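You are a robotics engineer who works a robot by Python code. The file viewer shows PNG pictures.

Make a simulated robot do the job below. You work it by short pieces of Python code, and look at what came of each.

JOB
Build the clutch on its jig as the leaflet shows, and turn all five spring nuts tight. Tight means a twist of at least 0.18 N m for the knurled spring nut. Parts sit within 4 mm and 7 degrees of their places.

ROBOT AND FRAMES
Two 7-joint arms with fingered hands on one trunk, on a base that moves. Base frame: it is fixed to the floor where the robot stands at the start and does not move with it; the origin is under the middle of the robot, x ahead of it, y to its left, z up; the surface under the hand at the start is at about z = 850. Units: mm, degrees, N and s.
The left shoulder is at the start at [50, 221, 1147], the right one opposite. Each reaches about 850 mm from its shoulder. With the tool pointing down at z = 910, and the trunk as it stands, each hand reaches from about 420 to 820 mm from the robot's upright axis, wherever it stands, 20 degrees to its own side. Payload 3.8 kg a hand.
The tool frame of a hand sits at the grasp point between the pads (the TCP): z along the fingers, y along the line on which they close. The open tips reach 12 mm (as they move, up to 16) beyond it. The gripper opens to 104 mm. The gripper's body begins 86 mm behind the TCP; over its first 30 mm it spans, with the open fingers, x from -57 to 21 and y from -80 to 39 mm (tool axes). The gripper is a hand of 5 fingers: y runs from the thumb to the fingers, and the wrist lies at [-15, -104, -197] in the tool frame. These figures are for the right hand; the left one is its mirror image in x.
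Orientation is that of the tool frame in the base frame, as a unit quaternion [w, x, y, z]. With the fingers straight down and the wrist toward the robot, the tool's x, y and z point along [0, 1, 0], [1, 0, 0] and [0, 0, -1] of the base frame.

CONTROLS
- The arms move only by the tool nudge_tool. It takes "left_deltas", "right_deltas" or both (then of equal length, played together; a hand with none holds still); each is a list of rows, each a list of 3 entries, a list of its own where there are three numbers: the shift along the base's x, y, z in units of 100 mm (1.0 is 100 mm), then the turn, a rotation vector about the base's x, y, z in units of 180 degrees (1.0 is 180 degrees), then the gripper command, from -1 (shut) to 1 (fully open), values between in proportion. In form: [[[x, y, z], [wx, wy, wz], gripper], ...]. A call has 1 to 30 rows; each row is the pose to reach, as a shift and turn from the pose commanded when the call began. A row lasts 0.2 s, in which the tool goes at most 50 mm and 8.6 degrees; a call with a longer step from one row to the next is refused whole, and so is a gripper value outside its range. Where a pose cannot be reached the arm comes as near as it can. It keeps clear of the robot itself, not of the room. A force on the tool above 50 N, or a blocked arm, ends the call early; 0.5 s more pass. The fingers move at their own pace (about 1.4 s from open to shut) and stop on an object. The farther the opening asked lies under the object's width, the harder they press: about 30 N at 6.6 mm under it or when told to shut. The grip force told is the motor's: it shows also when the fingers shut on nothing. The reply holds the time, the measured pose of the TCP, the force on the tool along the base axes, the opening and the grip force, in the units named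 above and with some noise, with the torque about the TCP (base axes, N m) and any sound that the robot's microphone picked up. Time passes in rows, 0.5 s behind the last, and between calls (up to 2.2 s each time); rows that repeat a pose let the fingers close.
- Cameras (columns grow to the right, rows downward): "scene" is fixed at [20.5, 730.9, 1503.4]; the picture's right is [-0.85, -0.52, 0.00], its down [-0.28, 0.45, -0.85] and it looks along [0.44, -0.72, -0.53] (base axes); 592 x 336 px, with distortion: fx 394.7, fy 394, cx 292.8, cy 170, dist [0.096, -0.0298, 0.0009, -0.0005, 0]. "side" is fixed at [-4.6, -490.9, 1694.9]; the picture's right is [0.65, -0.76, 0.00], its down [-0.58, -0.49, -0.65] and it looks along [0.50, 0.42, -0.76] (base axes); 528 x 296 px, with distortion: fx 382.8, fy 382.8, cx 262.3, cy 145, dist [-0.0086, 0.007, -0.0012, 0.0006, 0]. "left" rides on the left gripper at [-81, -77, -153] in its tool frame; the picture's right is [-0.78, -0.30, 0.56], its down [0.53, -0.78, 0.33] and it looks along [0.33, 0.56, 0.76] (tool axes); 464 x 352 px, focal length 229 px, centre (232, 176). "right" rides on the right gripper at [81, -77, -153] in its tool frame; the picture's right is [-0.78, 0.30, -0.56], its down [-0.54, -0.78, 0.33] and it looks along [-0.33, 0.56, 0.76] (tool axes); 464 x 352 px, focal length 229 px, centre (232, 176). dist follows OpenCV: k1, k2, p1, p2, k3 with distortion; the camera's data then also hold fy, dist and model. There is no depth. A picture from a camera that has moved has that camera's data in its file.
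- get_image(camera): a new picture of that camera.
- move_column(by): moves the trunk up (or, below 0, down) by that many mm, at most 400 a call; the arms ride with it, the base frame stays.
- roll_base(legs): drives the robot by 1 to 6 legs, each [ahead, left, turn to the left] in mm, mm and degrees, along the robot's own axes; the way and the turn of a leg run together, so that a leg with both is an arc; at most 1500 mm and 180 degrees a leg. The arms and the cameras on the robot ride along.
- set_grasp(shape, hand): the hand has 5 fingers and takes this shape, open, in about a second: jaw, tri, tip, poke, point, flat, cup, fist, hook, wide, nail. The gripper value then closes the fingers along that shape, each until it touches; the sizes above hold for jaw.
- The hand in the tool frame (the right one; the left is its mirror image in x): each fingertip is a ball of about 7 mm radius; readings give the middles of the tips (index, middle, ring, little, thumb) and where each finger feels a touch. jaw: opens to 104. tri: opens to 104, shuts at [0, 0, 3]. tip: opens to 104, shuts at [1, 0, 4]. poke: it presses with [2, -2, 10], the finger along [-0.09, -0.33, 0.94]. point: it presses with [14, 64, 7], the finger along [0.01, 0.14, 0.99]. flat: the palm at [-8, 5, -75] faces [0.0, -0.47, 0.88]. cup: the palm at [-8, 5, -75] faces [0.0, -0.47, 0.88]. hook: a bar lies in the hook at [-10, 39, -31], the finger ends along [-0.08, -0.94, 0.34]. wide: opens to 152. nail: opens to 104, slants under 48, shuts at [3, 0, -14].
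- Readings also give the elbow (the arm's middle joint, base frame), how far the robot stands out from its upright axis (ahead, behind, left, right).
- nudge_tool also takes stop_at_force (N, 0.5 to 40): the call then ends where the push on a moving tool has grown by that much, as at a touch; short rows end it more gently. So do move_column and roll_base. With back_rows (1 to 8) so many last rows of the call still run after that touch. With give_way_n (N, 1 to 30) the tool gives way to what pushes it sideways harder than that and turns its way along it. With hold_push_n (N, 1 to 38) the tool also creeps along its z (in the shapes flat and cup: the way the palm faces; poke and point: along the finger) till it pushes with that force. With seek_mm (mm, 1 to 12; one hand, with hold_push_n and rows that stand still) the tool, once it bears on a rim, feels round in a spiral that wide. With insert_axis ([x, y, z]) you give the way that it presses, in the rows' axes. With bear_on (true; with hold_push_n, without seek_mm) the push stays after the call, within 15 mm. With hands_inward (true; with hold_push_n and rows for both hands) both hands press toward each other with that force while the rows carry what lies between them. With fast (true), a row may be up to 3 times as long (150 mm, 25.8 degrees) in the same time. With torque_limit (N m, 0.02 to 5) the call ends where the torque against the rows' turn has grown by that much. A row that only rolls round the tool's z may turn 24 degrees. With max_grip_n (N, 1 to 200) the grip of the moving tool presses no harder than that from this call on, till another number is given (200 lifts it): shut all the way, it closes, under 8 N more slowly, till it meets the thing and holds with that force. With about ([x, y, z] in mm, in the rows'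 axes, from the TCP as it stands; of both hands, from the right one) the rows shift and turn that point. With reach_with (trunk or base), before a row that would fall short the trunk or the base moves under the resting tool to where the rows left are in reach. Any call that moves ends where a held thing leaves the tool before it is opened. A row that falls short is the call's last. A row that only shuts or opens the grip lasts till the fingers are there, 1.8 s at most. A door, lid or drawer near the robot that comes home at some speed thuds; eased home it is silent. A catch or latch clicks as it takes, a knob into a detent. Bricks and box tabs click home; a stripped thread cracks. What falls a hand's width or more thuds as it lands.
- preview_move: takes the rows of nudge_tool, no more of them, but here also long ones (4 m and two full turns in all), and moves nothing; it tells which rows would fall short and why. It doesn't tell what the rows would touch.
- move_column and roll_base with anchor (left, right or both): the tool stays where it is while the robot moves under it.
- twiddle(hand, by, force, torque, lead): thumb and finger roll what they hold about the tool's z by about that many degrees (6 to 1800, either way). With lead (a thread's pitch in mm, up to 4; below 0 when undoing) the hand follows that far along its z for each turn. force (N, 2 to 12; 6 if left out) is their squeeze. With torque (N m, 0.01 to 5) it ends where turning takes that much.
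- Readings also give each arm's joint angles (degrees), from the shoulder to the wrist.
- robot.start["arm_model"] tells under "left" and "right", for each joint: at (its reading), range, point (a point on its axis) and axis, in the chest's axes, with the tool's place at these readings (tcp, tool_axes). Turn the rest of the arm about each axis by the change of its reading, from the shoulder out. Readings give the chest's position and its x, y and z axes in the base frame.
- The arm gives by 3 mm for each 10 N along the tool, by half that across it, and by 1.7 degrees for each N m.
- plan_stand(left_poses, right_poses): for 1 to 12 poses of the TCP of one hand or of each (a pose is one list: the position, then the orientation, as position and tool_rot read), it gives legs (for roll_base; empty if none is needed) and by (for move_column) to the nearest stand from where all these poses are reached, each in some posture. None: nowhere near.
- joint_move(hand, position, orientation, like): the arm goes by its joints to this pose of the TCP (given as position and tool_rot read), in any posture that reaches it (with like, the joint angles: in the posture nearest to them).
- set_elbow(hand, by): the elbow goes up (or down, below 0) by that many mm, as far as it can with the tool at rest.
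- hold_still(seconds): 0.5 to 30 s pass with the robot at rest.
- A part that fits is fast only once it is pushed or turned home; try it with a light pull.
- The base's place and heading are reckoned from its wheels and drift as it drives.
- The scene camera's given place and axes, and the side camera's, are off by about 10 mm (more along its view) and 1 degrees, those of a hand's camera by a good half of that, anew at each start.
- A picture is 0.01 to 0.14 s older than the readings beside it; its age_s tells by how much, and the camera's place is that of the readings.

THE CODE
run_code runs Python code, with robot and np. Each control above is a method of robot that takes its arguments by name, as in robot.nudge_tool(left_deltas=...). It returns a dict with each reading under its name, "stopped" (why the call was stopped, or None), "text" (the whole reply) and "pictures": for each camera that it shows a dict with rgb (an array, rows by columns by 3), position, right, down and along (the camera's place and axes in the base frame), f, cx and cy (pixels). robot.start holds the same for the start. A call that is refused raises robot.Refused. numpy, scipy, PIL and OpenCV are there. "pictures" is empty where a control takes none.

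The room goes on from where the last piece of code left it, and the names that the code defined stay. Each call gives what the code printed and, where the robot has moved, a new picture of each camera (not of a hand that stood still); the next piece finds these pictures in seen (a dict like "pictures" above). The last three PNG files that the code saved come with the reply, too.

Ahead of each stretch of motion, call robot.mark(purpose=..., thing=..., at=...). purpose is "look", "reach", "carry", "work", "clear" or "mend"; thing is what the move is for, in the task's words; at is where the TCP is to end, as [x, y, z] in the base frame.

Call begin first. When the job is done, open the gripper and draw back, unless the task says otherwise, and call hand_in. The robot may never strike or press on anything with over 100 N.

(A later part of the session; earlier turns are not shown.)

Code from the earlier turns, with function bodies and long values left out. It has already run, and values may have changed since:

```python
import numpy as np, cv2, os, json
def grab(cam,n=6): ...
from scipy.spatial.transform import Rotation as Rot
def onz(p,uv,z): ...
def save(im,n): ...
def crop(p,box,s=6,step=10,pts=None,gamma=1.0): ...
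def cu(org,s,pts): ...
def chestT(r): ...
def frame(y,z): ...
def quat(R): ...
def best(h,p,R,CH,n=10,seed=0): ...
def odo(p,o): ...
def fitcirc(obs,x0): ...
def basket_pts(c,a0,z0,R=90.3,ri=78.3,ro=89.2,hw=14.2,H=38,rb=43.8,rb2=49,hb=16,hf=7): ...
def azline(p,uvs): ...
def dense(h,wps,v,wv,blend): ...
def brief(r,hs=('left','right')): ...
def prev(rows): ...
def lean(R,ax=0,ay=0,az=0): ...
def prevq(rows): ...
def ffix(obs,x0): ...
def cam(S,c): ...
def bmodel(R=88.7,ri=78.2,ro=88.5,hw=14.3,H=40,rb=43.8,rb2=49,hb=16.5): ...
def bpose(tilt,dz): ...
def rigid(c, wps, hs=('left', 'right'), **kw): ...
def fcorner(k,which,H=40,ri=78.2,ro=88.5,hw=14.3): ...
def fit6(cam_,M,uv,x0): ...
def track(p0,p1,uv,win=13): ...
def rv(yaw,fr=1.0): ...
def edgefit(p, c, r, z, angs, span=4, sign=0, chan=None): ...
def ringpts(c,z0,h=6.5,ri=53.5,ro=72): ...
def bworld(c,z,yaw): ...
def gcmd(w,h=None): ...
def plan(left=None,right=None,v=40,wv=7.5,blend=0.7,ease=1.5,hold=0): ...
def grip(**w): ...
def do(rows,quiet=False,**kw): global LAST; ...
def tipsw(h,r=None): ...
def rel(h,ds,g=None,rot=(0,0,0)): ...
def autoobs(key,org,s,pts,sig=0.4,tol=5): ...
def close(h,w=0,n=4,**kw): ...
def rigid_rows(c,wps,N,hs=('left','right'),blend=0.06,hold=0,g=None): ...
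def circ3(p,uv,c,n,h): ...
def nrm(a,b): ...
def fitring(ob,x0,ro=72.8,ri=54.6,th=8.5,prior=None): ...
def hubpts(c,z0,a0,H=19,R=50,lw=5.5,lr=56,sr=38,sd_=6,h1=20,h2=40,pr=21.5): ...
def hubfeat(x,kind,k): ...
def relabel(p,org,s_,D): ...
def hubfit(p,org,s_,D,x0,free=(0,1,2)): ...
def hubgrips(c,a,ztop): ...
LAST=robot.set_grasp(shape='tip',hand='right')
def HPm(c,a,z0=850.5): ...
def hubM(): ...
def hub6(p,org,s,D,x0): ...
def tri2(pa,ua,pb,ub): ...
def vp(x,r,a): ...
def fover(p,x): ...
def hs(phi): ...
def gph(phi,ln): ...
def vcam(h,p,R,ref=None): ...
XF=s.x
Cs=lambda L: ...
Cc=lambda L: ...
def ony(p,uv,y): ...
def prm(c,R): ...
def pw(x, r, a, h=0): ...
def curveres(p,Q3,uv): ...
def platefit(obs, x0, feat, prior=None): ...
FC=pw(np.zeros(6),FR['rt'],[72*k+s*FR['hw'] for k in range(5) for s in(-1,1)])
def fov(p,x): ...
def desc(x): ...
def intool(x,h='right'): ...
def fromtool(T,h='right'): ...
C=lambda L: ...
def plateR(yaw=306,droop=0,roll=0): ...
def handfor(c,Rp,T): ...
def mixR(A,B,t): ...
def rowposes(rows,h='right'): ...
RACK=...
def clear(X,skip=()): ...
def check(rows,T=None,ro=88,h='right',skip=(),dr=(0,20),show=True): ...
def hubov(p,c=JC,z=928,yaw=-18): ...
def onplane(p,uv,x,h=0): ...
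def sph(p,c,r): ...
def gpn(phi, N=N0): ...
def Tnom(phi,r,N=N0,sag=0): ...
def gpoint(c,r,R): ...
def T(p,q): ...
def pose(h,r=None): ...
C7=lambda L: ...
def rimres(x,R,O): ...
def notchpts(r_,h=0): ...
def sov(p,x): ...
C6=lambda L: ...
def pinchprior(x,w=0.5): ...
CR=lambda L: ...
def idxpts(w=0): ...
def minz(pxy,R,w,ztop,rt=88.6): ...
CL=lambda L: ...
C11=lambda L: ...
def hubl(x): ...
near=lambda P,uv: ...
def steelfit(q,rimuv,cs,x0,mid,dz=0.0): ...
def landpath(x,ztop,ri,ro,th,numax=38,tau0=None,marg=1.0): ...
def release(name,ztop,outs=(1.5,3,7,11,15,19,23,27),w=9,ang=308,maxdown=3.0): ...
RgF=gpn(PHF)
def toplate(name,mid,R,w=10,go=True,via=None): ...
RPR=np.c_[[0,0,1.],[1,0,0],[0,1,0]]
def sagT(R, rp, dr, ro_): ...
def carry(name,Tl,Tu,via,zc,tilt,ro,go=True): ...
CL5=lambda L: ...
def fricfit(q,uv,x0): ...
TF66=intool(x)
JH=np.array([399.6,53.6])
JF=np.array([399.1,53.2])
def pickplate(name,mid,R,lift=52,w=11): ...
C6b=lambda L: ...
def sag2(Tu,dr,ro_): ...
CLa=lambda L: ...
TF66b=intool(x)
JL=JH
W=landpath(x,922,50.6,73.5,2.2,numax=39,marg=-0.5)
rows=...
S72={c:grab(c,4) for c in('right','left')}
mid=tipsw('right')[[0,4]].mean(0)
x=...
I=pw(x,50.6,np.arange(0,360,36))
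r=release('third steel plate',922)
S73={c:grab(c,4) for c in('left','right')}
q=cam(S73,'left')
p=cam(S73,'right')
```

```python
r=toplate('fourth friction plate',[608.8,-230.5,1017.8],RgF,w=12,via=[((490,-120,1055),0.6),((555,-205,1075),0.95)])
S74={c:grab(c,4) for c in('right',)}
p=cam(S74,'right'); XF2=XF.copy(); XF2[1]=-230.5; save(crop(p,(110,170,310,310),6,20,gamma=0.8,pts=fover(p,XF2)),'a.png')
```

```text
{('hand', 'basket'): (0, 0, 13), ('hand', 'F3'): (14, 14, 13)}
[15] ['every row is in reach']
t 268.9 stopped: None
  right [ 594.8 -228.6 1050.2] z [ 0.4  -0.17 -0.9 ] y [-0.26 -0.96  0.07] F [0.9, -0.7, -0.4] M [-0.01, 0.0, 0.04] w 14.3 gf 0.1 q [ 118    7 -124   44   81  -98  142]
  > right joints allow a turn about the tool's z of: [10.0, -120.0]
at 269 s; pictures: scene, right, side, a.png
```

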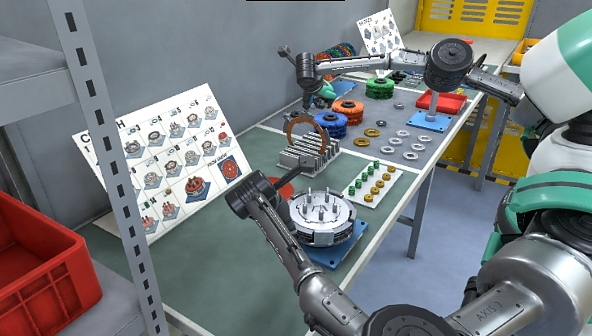

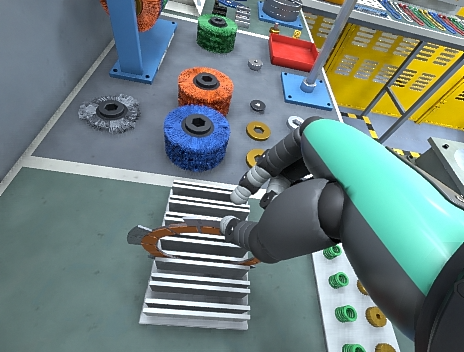

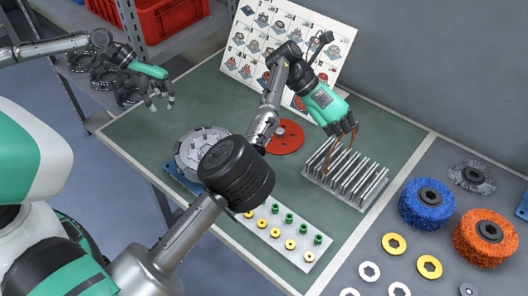

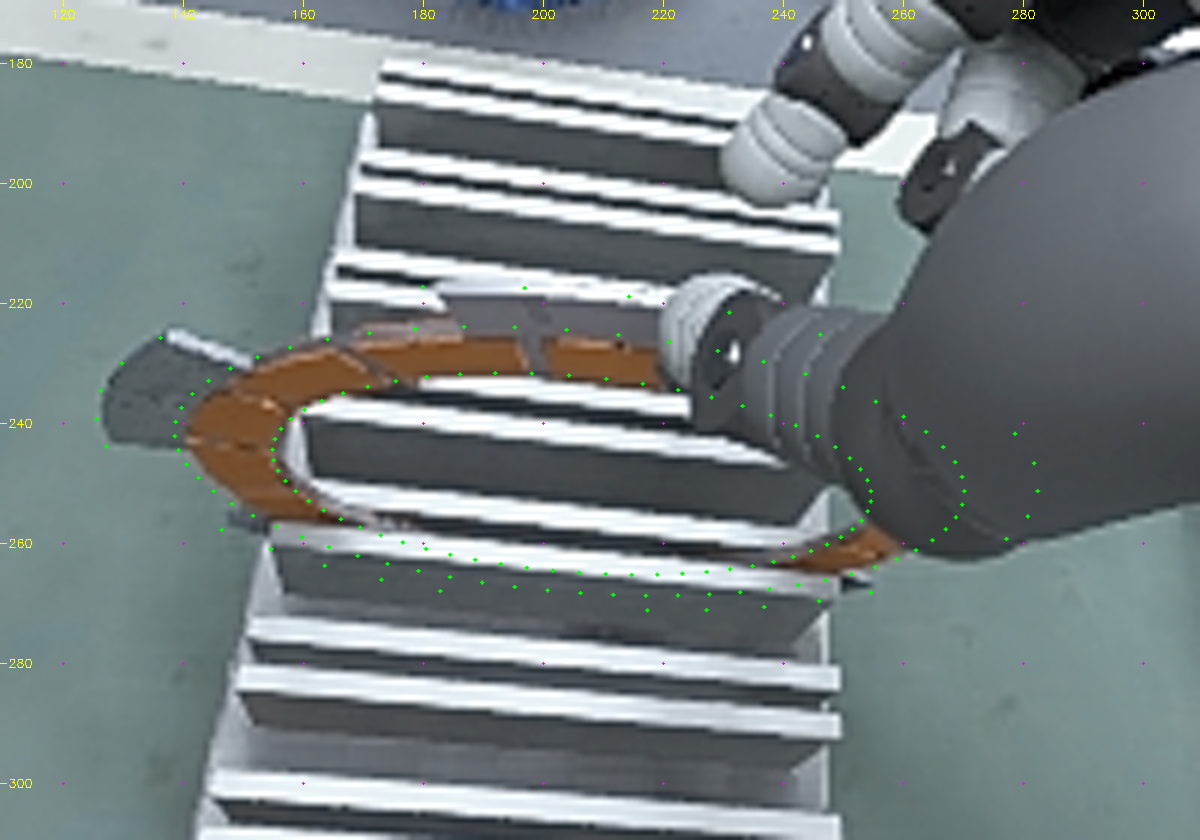

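```python
ok=pickplate('fourth friction plate',[608.2,-231.0,1017.6],RgF,52,w=12); print(ok)
if ok:
    del RACK['F3']
    S75={c:grab(c,3) for c in('right',)}
    TU=sagT(RgF,74,0,0); TP=((TF66[0]+TF66b[0])/2,mixR(TF66[1],TF66b[1],0.5)); p=cam(S75,'right'); save(crop(p,(130,170,330,300),6,20,gamma=0.8,pts=fov(p,fromtool(TU))),'a.png')
    JL=JF; viaF=[((585,-200,1084),0.22),((528,-122,1074),0.75),((472,-48,1050),1.0)]
    rows=carry('fourth friction plate',TP,TU,viaF,953,8.5,88,go=False); w=check(rows)
```

```text
t 270.7 stopped: None
  right [ 608.8 -232.7 1020.2] z [ 0.4  -0.17 -0.9 ] y [-0.26 -0.96  0.07] F [0.4, -0.3, -1.1] M [0.03, -0.02, 0.02] w 14.3 gf 0.1 q [ 112    5 -121   38   76  -96  140]
  > right joints allow a turn about the tool's z of: [10.0, -120.0]
err [-2.6  2.1  0.4]
t 272.2 stopped: None
  right [ 608.7 -230.6 1020. ] z [ 0.4  -0.17 -0.9 ] y [-0.26 -0.96  0.07] F [1.0, 0.6, 1.6] M [0.02, -0.05, -0.07] w 1.4 gf 30.1 q [ 112    5 -121   38   76  -96  140]
  > left_mean force: [0.03, 0.09, -0.02]
  > right_mean force: [0.22, 0.31, 0.44]
  > right_touch: [[1.6, 1.3, 2.4], -, -, -, [-1.8, -1.5, 3.4]]
  > right joints allow a turn about the tool's z of: [10.0, -120.0]
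[[1.8, 5.3, 3.3], [-7.7, -4.2, -53.5], [-24.8, -7.0, -61.5], [-35.6, -8.1, -66.8], [-2.9, -4.6, 2.0]]
t 273.7 stopped: None
  right [ 606.9 -229.1 1073. ] z [ 0.4  -0.17 -0.9 ] y [-0.26 -0.96  0.07] F [0.2, -0.6, -0.3] M [0.04, 0.0, 0.01] w 1.3 gf 29.7 q [ 115    4 -119   34   76  -99  135]
  > right_touch: [[-0.2, -0.2, 0.2], -, -, -, [-4.5, -0.2, 0.2]]
  > right joints allow a turn about the tool's z of: [0.0, -120.0]
[[3.1, 1.7, 2.0], [-9.6, -2.0, -58.7], [-25.5, -4.1, -65.2], [-37.4, -5.5, -69.9], [-7.9, -2.6, 0.0]]
True
{('plate', 'rack'): (11, 0, 0), ('plate', 'leaflet'): (27, 0, 0)}
{('plate', 'studs'): (23, 7, 4)}
[22] ['every row is in reach']
{('hand', 'studs'): (20, 20, 13), ('hand', 'basket'): (7, 21, 6)}
at 274 s; pictures: scene, right, side, a.png
```

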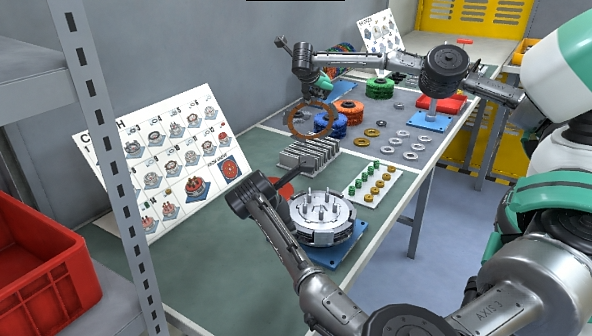

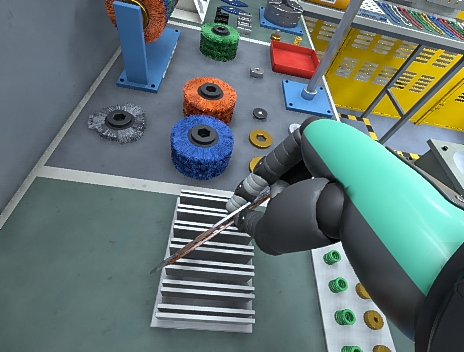

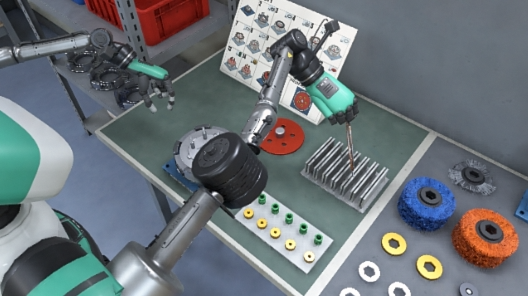

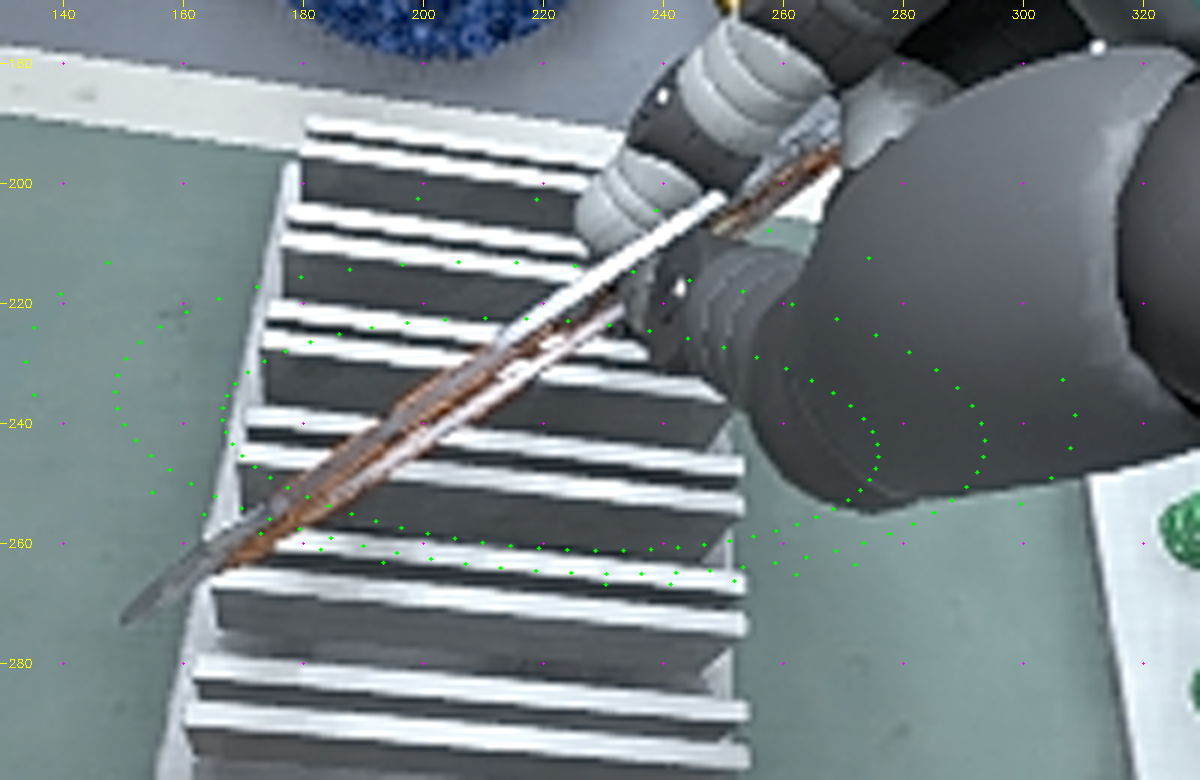

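```python
S76={c:grab(c,6) for c in('right','scene','side')}
p0,R0=pose('right'); mid=tipsw('right')[[0,4]].mean(0); print(np.round(tipsw('right'),1))
x0=prm(mid-[0,0,74],Rot.from_euler('z',47,degrees=True).as_matrix()@RPR)
s5=cam(S76,'scene'); s6=cam(S76,'side'); p=cam(S76,'right')
save(np.hstack([crop(s5,(280,85,345,160),10,20,gamma=0.8,pts=fov(s5,x0)),crop(s6,(325,110,385,185),10,20,gamma=0.8,pts=fov(s6,x0))]),'b.png')
save(crop(p,(140,175,290,285),8,20,gamma=0.8,pts=fov(p,x0)),'a.png')
```

```text
[[ 610.  -231.7 1072.6]
 [ 575.4 -215.3 1121.6]
 [ 559.3 -208.9 1120.4]
 [ 547.4 -204.3 1119.4]
 [ 600.6 -225.  1069.4]]
at 274 s; pictures: b.png, a.png
```

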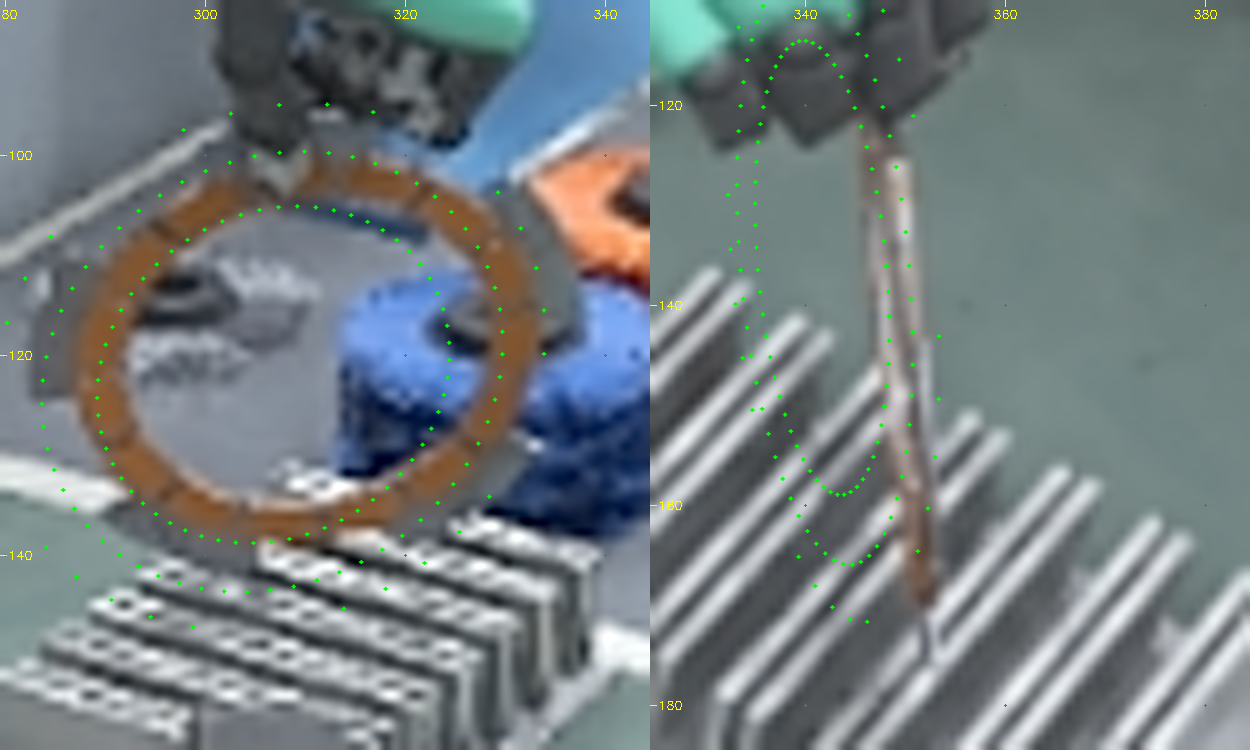

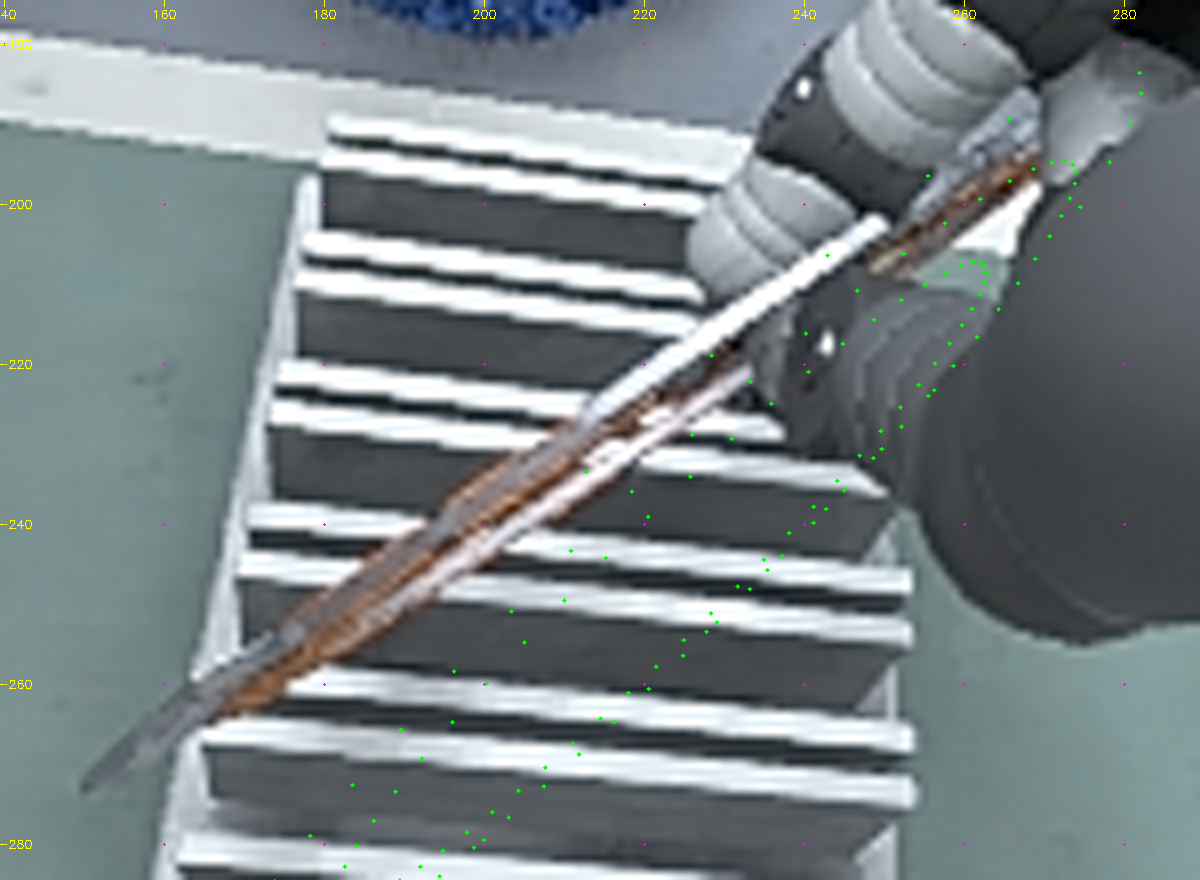

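```python
Csc=lambda L:cu((280,85),10,L); Csi=lambda L:cu((325,110),10,np.array(L)-[650,0]); C8=lambda L:cu((140,175),8,L)
x0=prm(mid+[10,-14,-72],Rot.from_euler('z',42,degrees=True).as_matrix()@Rot.from_euler('x',-13,degrees=True).as_matrix()@RPR)
obs=[(s5,(58.3,1.5),Csc([(125,380),(175,470),(290,507),(430,455),(492,330),(440,220),(320,195),(180,255)])),(s5,'c',Csc([(32,398),(585,342),(525,175),(530,458),(105,520)])),
     (p,'c',C8([(885,218),(585,415),(84,792)])),(s6,'c',Csi([(898,160),(935,662)]))]
x,res=platefit(obs,x0,FC,prior=lambda x:pinchprior(x,0.5)); print(desc(x),res)
Rp=Rot.from_rotvec(x[3:]).as_matrix(); print('tips in plate',np.round((tipsw('right')[[0,4]]-x[:3])@Rp,1)); print(np.round(intool(x)[1],2)); print(np.round(Rp@FC.T+x[:3,None]).T[4:6+1])
save(np.hstack([crop(s5,(280,85,345,160),10,20,gamma=0.8,pts=fov(s5,x)),crop(s6,(325,110,385,185),10,20,gamma=0.8,pts=fov(s6,x))]),'b.png')
save(crop(p,(140,175,290,285),8,20,gamma=0.8,pts=fov(p,x)),'a.png')
```

```text
c [ 610.3 -250.1  993.2] rel [ 211.5 -302.4] yaw 114.5 droop 78.7 roll -3.7 n [-0.68  0.71 -0.19] [-1.1 -1.4 -0.2  1.   1.5  2.   0.9  0.1 -1.3  0.4 -1.8 -1.4 -0.6  1.1 -1.6 -0.3 -3.1 -0.3  2.3  3.1  0.6  0.  13.4 -1.9  2.5 -1.5  4.1 -0.2  3.1  0.4]
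tips in plate [[81.2  7.3 -1.5]
 [80.   5.3 10.2]]
[[ 0.31  0.47 -0.82]
 [-0.09 -0.85 -0.52]
 [-0.95  0.23 -0.23]]
[[ 667. -210.  939.]
 [ 636. -248.  909.]
 [ 599. -283.  912.]]
at 274 s; pictures: b.png, a.png
```

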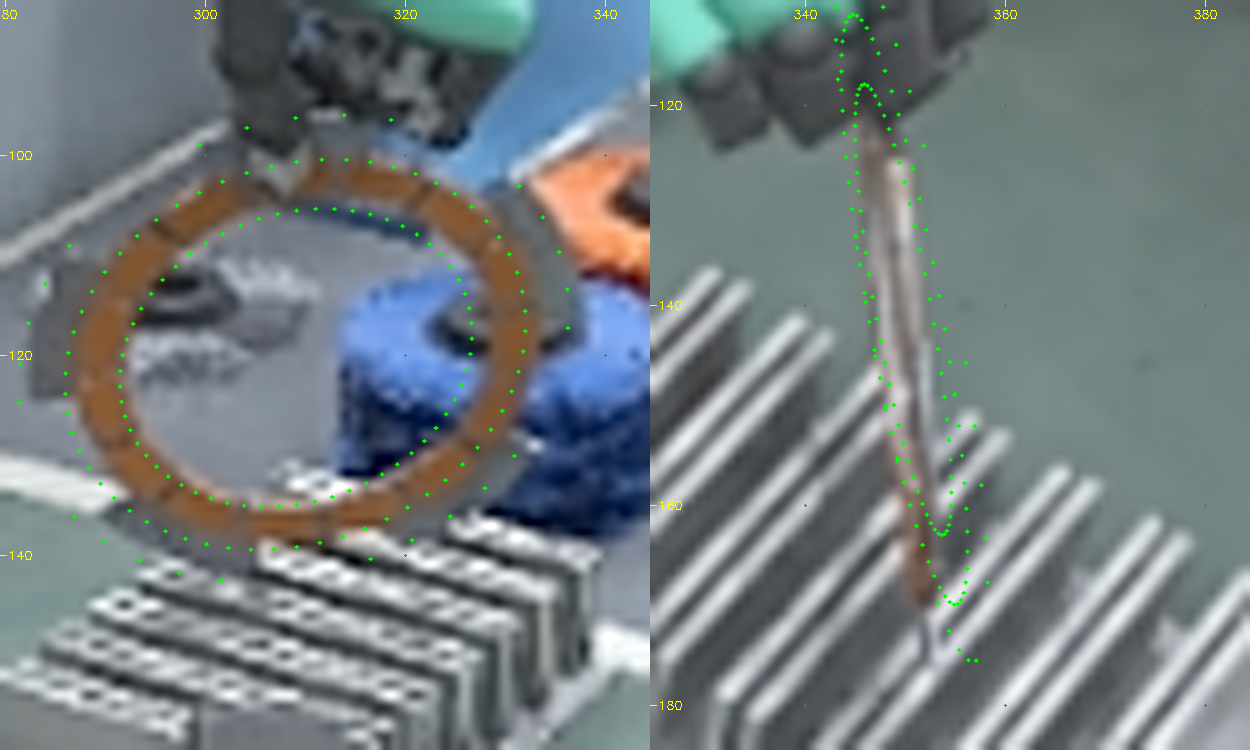

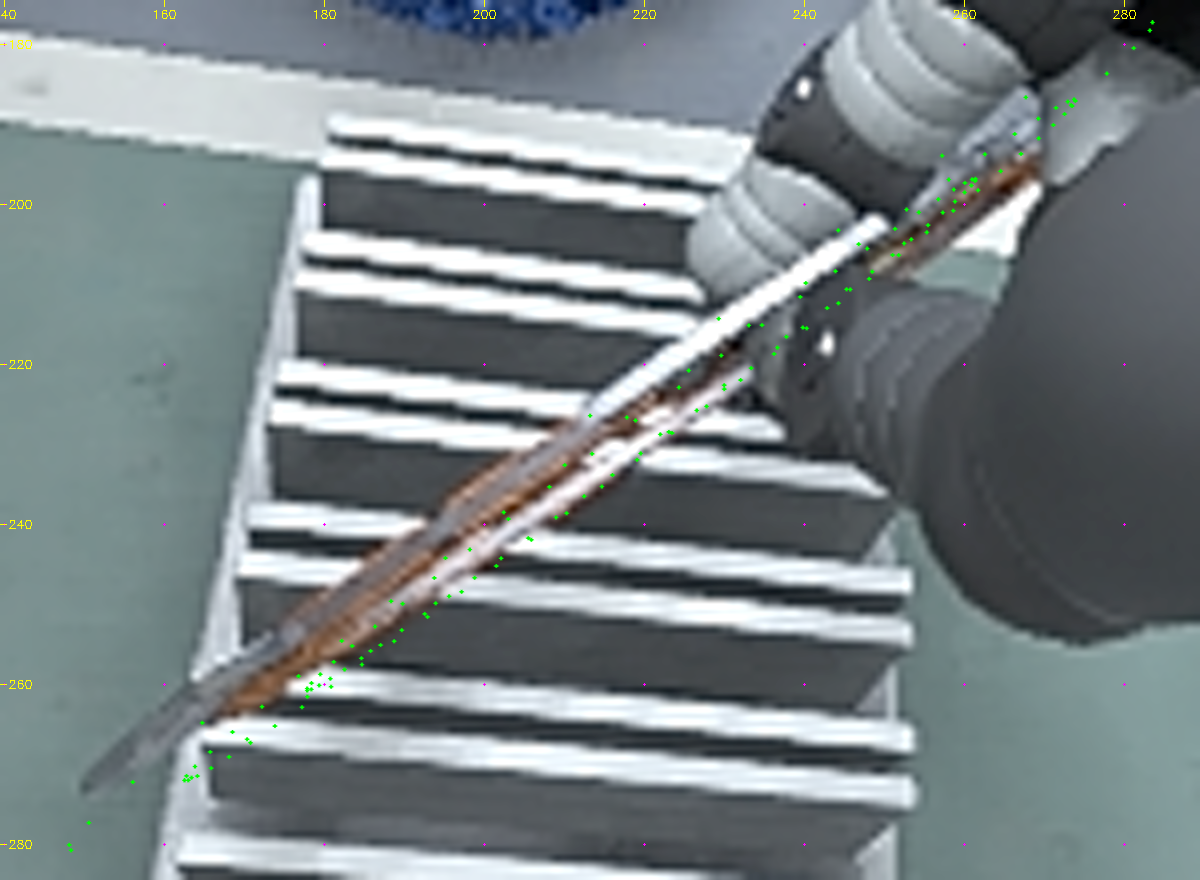

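```python
p0,R0=pose('right'); robot.mark(purpose='mend',thing='fourth friction plate',at=(p0+[0,0,-9]).tolist())
r=do(rel('right',[[0,0,-4],[0,0,-8.5]])); print(r['right_fingertips'])
r=close('right',0,3,max_grip_n=10); print(r['right_fingertips'])
S77={c:grab(c,3) for c in('right',)}
p=cam(S77,'right'); save(crop(p,(130,170,330,300),6,20,gamma=0.8,pts=fov(p,fromtool(TU))),'a.png')
```

```text
t 274.6 stopped: stopped in row 2 (right hand): the held thing left the tool; the commanded pose is now the measured one
  right [ 606.4 -230.9 1070.3] z [ 0.4  -0.17 -0.9 ] y [-0.26 -0.96  0.07] F [0.2, 0.2, -0.4] M [0.01, 0.02, 0.02] w 0.0 gf 20.2 q [ 115    4 -119   35   76  -99  135]
  > right joints allow a turn about the tool's z of: [0.0, -120.0]
  > stopped in row 2 (right hand): the held thing left the tool; the commanded pose is now the measured one
[[4.6, -6.5, -0.9], [-9.2, -4.4, -48.3], [-24.8, -7.2, -56.6], [-35.9, -9.1, -60.9], [-6.9, 4.8, -0.9]]
t 275.7 stopped: None
  right [ 606.6 -231.  1070. ] z [ 0.4  -0.17 -0.9 ] y [-0.26 -0.96  0.07] F [0.8, -0.6, -0.3] M [0.02, 0.0, 0.03] w 0.0 gf 10.5 q [ 115    4 -119   35   76  -99  135]
  > left_mean force: [0.0, -0.04, -0.08]
  > right_mean force: [-0.08, 0.17, -0.05]
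  > right joints allow a turn about the tool's z of: [0.0, -120.0]
[[4.5, -7.7, 0.0], [-8.5, -3.0, -49.8], [-24.8, -7.5, -58.0], [-37.0, -7.7, -63.7], [-8.1, 3.6, -1.1]]
at 276 s; pictures: scene, side, a.png
```

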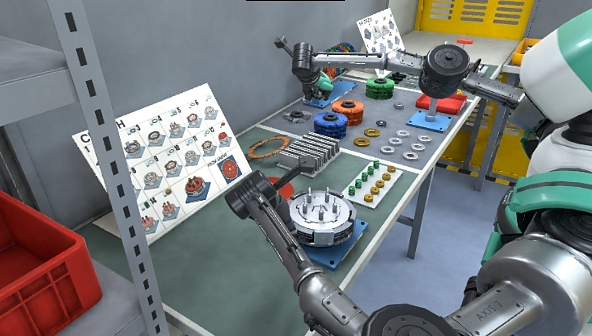

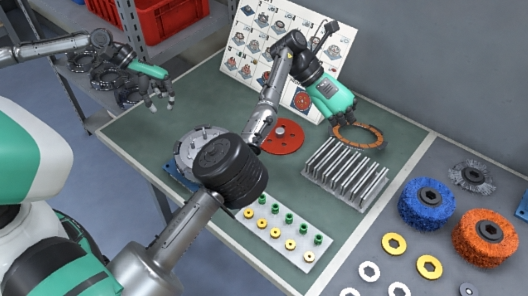

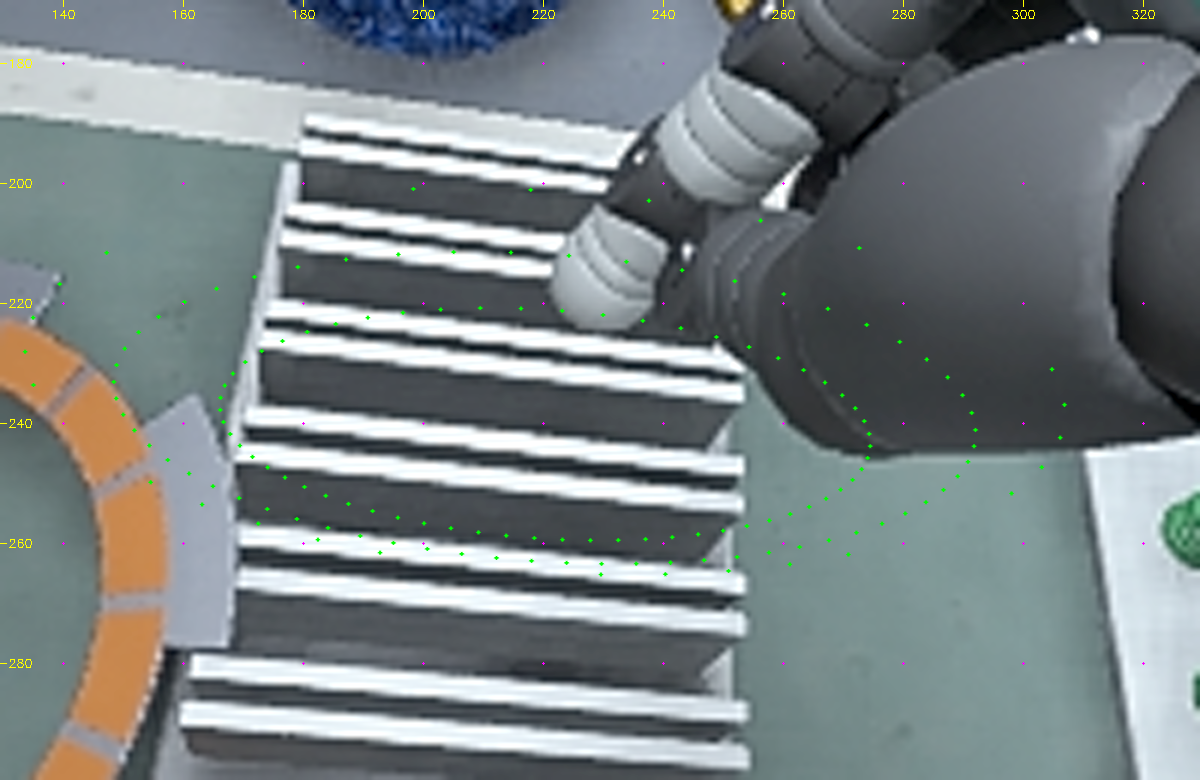

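```python
S78={c:grab(c,6) for c in('right','scene','side','left')}
p=cam(S78,'right'); s5=cam(S78,'scene'); s6=cam(S78,'side')
save(crop(p,(20,180,220,352),6,20,gamma=0.9),'a.png')
save(np.hstack([crop(s5,(235,120,315,180),9,20,gamma=0.9),crop(s6,(320,110,400,170),9,20,gamma=0.9)]),'b.png')
save(cv2.resize(S78['right']['rgb'],None,fx=2.5,fy=2.5,interpolation=cv2.INTER_CUBIC),'c.png')
```

```text
at 276 s; pictures: a.png, b.png, c.png
```

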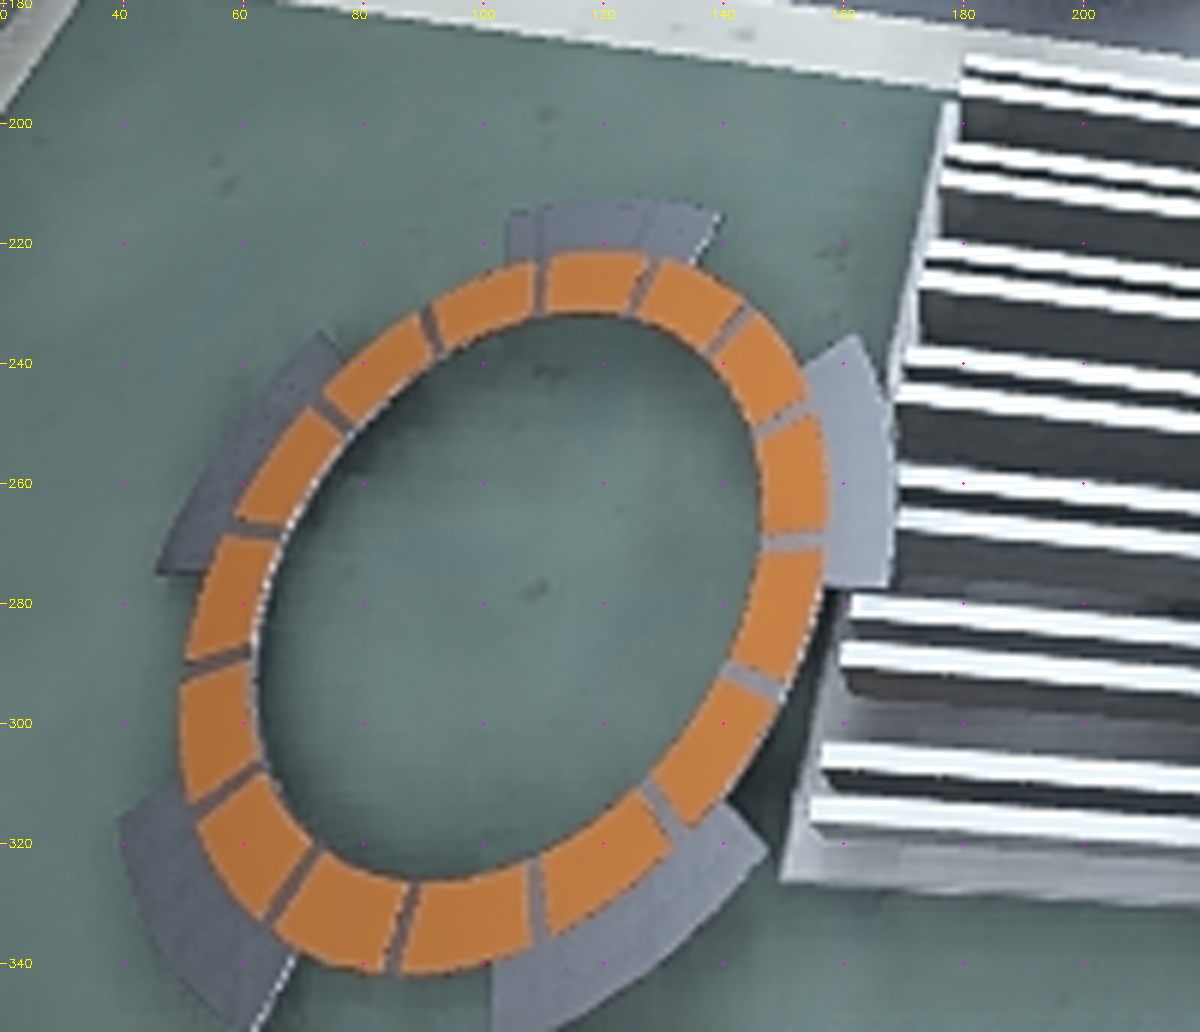

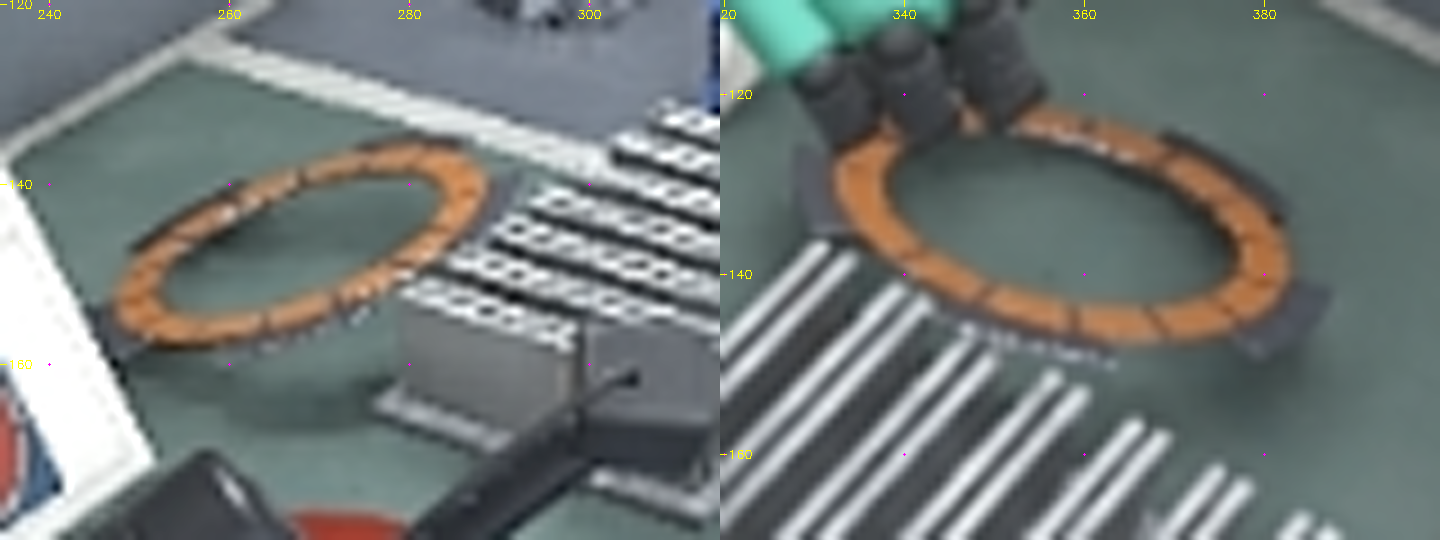

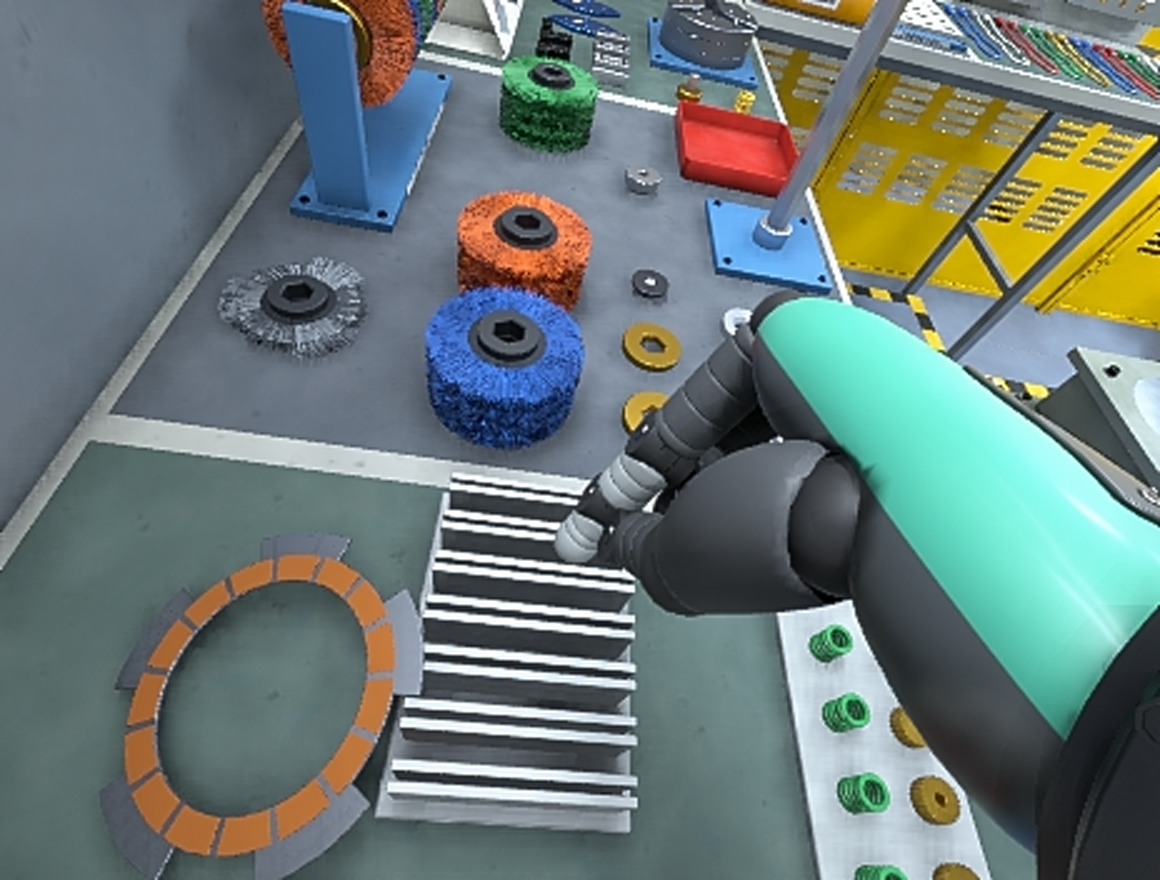

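```python
Ca=lambda L:cu((20,180),6,L)
cs=Ca([(856,335),(888,586),(768,852),(252,1032),(118,820),(156,573),(321,331),(507,214),(721,214)])
best_=None
for y0 in(170,185,200):
    x0=prm([745,-215,876],plateR(y0,15))
    x,res=platefit([(p,'c',cs)],x0,FC); x,res=platefit([(p,'c',cs)],x,FC)
    if best_ is None or np.abs(res).sum()<best_[0]: best_=(np.abs(res).sum(),x,res)
_,x,res=best_; print(desc(x),res); XD=x
print(np.round(Rot.from_rotvec(x[3:]).apply(FC)+x[:3],1))
print('wall ends',np.round(onz(p,Ca([(850,606),(840,655),(822,756),(810,808),(905,357),(962,64)]),898.5),1)); print('base corner',np.round(onz(p,Ca([(782,878)]),855),1))
save(np.hstack([crop(s5,(235,120,315,180),9,20,gamma=0.9,pts=fov(s5,x)),crop(s6,(320,110,400,170),9,20,gamma=0.9,pts=fov(s6,x))]),'b.png')
print('leaflet',np.round(onz(p,np.array([[0,300.],[20,330]]),850.5)), LAST['text'][-420:])
```

```text
c [ 748.  -212.1  879.1] rel [ 349.2 -264.4] yaw 198.6 droop 18.3 roll -0.2 n [0.3  0.1  0.95] [-0.1 -0.6 -0.3  0.5  0.  -0.3  0.2  0.6  0.1 -0.4 -0.2 -0.3 -0.3  0.   0.2  0.5  0.3  0. ]
[[ 663.6 -209.6  905.3]
 [ 682.3 -265.2  905.1]
 [ 722.1 -295.   895.7]
 [ 778.1 -295.2  878.1]
 [ 816.4 -265.8  863.1]
 [ 832.3 -210.3  852.4]
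 [ 816.2 -162.5  852.6]
 [ 770.  -127.9  863.5]
 [ 721.8 -127.7  878.6]
 [ 677.3 -161.8  896.1]]
wall ends [[ 671.1 -206.9  898.5]
 [ 671.1 -197.2  898.5]
 [ 670.5 -178.4  898.5]
 [ 670.7 -169.2  898.5]
 [ 670.4 -262.6  898.5]
 [ 671.4 -346.   898.5]]
base corner [[ 678.1 -158.7  855. ]]
leaflet [[ 871. -177.  850.]
 [ 831. -147.  850.]] ht_joint angles: [115.4, 3.8, -118.7, 34.6, 75.5, -99.4, 135.1]
right_elbow: [235.2, -215.9, 1220.9]
right joints allow a turn about the tool's z of: [0.0, -120.0]
trunk travel left (down, up): [-226.0, 231.0]
robot x, y, heading: [-99.2, -2.8, -0.2]
stands out: [721.0, 358.0, 559.0, 302.0]
chest position: [-88.3, 0.2, 1152.8]
chest axes: [[0.9901, -0.0011, -0.1405], [0.0011, 1.0, -0.0001], [0.1405, -0.0001, 0.9901]]
at 276 s; pictures: b.png
```

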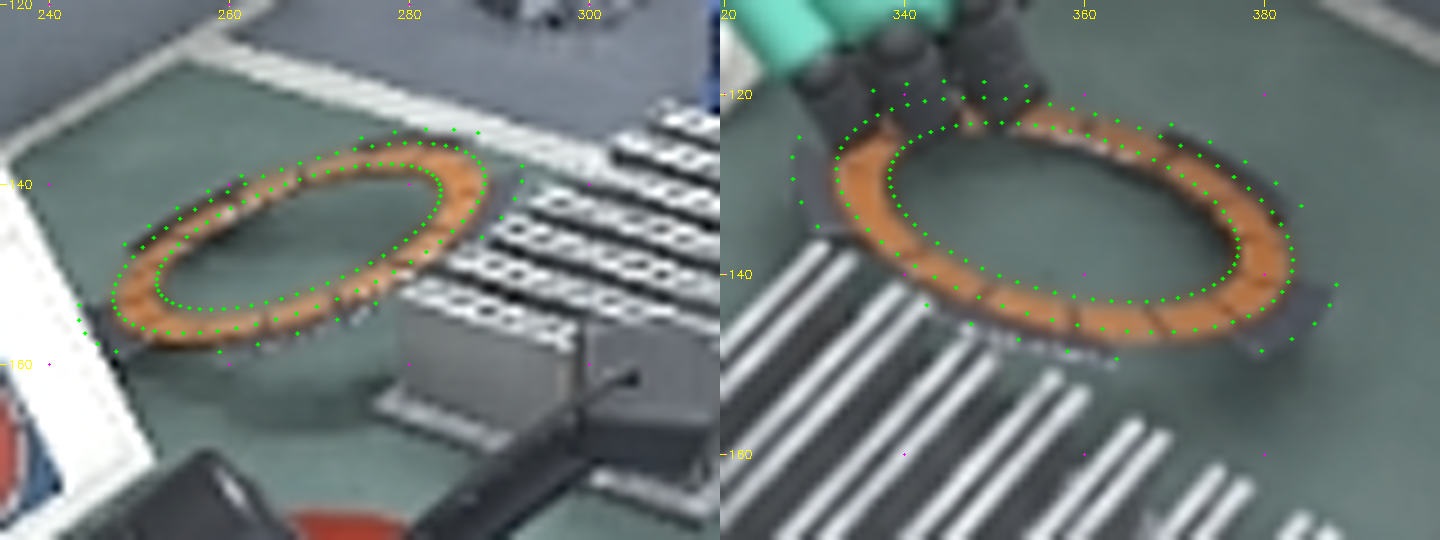

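```python
RD=Rot.from_rotvec(XD[3:]).as_matrix()
def radpose(x,bias=3,deep=0.8,lx=0):
    Rp=Rot.from_rotvec(x[3:]).as_matrix(); R=lean(frame(-Rp[:,0],-Rp[:,2]),ax=bias,ay=lx)
    m=x[:3]+Rp@[72.7,0,-deep]; return m-R@[0.8,0,3.3],R
gD,RgD=radpose(XD); print(np.round(gD,1),np.round(RgD,2))
print(robot.plan_stand(right_poses=[list(gD)+list(quat(RgD)),list(gD+[0,0,60])+list(quat(RgD))])['text'][:600])
rows=plan(right=[(gD+[-15,0,70],RgD,44),(gD,RgD,44)]); print(robot.preview_move(**rows)['text'][:1500])
CH=chestT(LAST)
for dx in(0,60,90,120):
    C2=CH.copy(); C2[0,3]+=dx; o=best('right',gD,RgD,C2,5); print(dx,round(o[0]),np.round(o[1]))
    for gap in(162,234,306):
        pp,RR=radpose(prm([*JF,940],plateR(gap))); o=best('right',pp,RR,C2,5); print('    ',gap,round(o[0]),np.round(o[1]),np.round(o[2][3]))
```

```text
[ 683.7 -234.6  904.1] [[-0.32  0.88 -0.34]
 [ 0.95  0.3  -0.11]
 [ 0.   -0.36 -0.93]]
legs: [[225.0, 0.0, 0.0]]
by: 0.0
right hand would fall short: row 14, 15, 16, 17, 18, 19, 20, 21 (row 14: the arm is stretched; short by 7.0 mm and 7.0 degrees; no clear posture reaches the last pose from here; it does with the base 100.0 mm ahead and 0.0 to the left and the trunk moved by -150.0; with reach_with the robot looks for a place from which the rows are in reach)
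right fingertips at the last pose, as now bent (base frame): [[676.0, -233.0, 909.0], [702.0, -238.0, 953.0], [706.0, -254.0, 962.0], [711.0, -265.0, 968.0], [689.0, -240.0, 905.0]]
0 -73 [ 86.  -2.  26.  21. -16. -76. -26.]
     162 4 [  87.    9.  -81.  106.   48. -111.  105.] [ 239. -236. 1094.]
     234 28 [ 58.  29. -47. 115.  57. -87.  10.] [ 168. -343.  992.]
     306 7 [  76.    5.  -43.   55.   79. -108.  -82.] [ 231. -224. 1059.]
60 -24 [ 87.  -5.  42.  24. -33. -79. -29.]
     162 4 [  95.    8.  -89.  115.   59. -111.  119.] [ 304. -232. 1134.]
     234 17 [ 54.  32. -47. 127.  55. -90.  17.] [ 211. -358.  982.]
     306 8 [  68.   13.  -44.   78.   85. -107.  -70.] [ 272. -265. 1022.]
90 -1 [ 92.  -0.  40.  11. -33. -78. -26.]
     162 6 [ 101.    6.  -92.  119.   65. -109.  127.] [ 334. -224. 1161.]
     234 11 [ 53.  33. -48. 133.  54. -91.  21.] [ 234. -364.  979.]
     306 8 [  64.   15.  -43.   87.   85. -107.  -65.] [ 292. -276. 1006.]
120 29 [ 80.  22. -48.  46.  54. -86.  -5.]
     162 9 [ 107.    4.  -95.  122.   71. -106.  134.] [ 361. -211. 1192.]
     234 5 [ 51.  34. -49. 139.  53. -93.  25.] [ 258. -367.  975.]
     306 8 [  61.   17.  -43.   95.   86. -107.  -60.] [ 311. -286.  992.]
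at 276 s; pictures: scene, side
```

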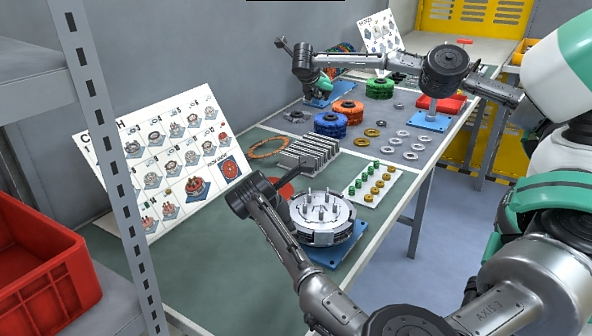

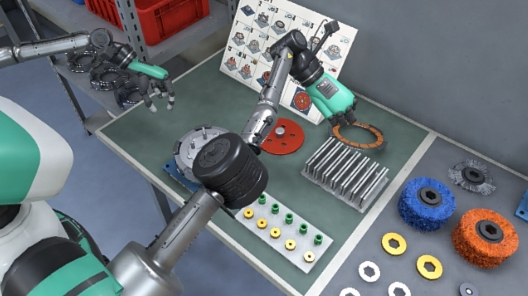

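```python
gD,RgD=radpose(XD,bias=2.5)
robot.mark(purpose='mend',thing='fourth friction plate',at=(pose('right')[0]+[115,0,0]).tolist())
r=robot.roll_base(legs=[[115,0,0]],anchor='left'); LAST=r; brief(r,['left','right']); print(r['robot x, y, heading'])
p0,R0=pose('right'); preD=gD-42*RgD[:,2]
rows=plan(right=[(preD+[-8,0,45],mixR(R0,RgD,0.85),46),(preD,RgD,46,18)],blend=0.9); check(rows); prevq(rows)
```

```text
t 278.9 stopped: None
  left [387.7 204.1 993.4] z [-0.26 -0.38 -0.89] y [ 0.82 -0.58  0.01] F [0.9, -1.0, 0.0] M [0.01, 0.03, 0.02] w 25.7 gf 0.2 q [102  94 -91 129 118 -55   1]
  right [ 722.1 -232.8 1071.5] z [ 0.4  -0.17 -0.9 ] y [-0.26 -0.96  0.07] F [0.1, -0.4, -0.3] M [0.0, 0.01, 0.02] w 0.0 gf 9.7 q [ 115    4 -119   35   76  -99  135]
[13.6, -1.3, 0.0]
{('hand', 'leaflet'): (-54, 0, 0)}
[19] ['every row is in reach']
at 279 s; pictures: scene, right, side
```

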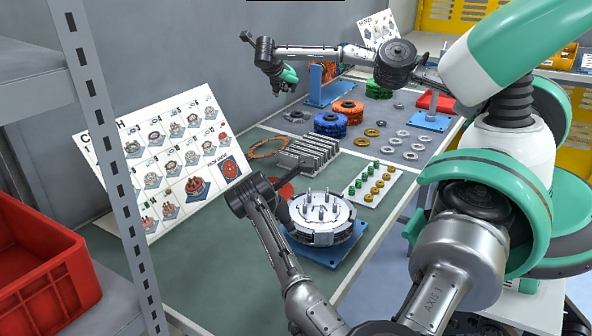

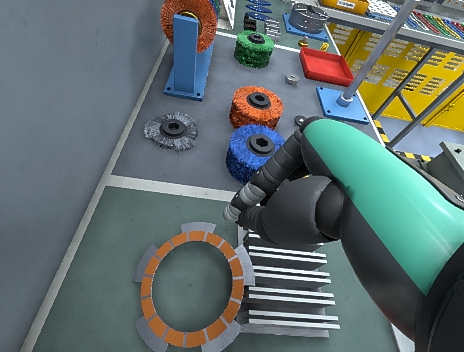

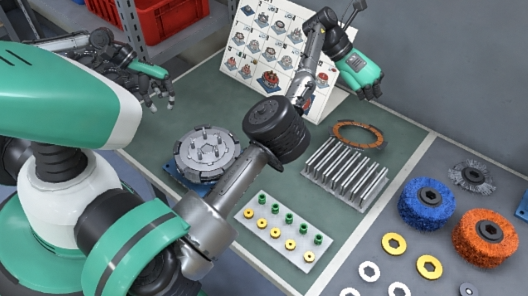

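```python
robot.mark(purpose='mend',thing='fourth friction plate',at=preD.tolist())
r=do(rows); print(r['right_fingertips'],np.round(preD,1))
S79={c:grab(c,5) for c in('right','left')}
p=cam(S79,'right'); save(crop(p,(90,40,330,270),5,20,gamma=0.9,pts=fov(p,XD)),'a.png')
q=cam(S79,'left'); save(crop(q,(220,65,400,225),6,20,gamma=1.2,pts=hubov(q,JH)),'b.png')
```

```text
t 284.0 stopped: None
  right [ 698.8 -228.8  943.4] z [-0.33 -0.11 -0.94] y [ 0.89  0.3  -0.35] F [0.4, -0.6, 0.1] M [0.0, -0.02, 0.0] w 45.2 gf 0.1 q [ 102   20 -100   33  101  -72   -6]
  > right joints allow a turn about the tool's z of: [60.0, -10.0]
[[0.3, 29.4, 4.2], [-9.2, -4.2, -47.3], [-25.4, -6.9, -56.2], [-35.6, -8.3, -61.8], [-0.1, -30.5, 3.1]] [ 697.9 -230.   943.4]
at 284 s; pictures: scene, right, side, a.png, b.png
```

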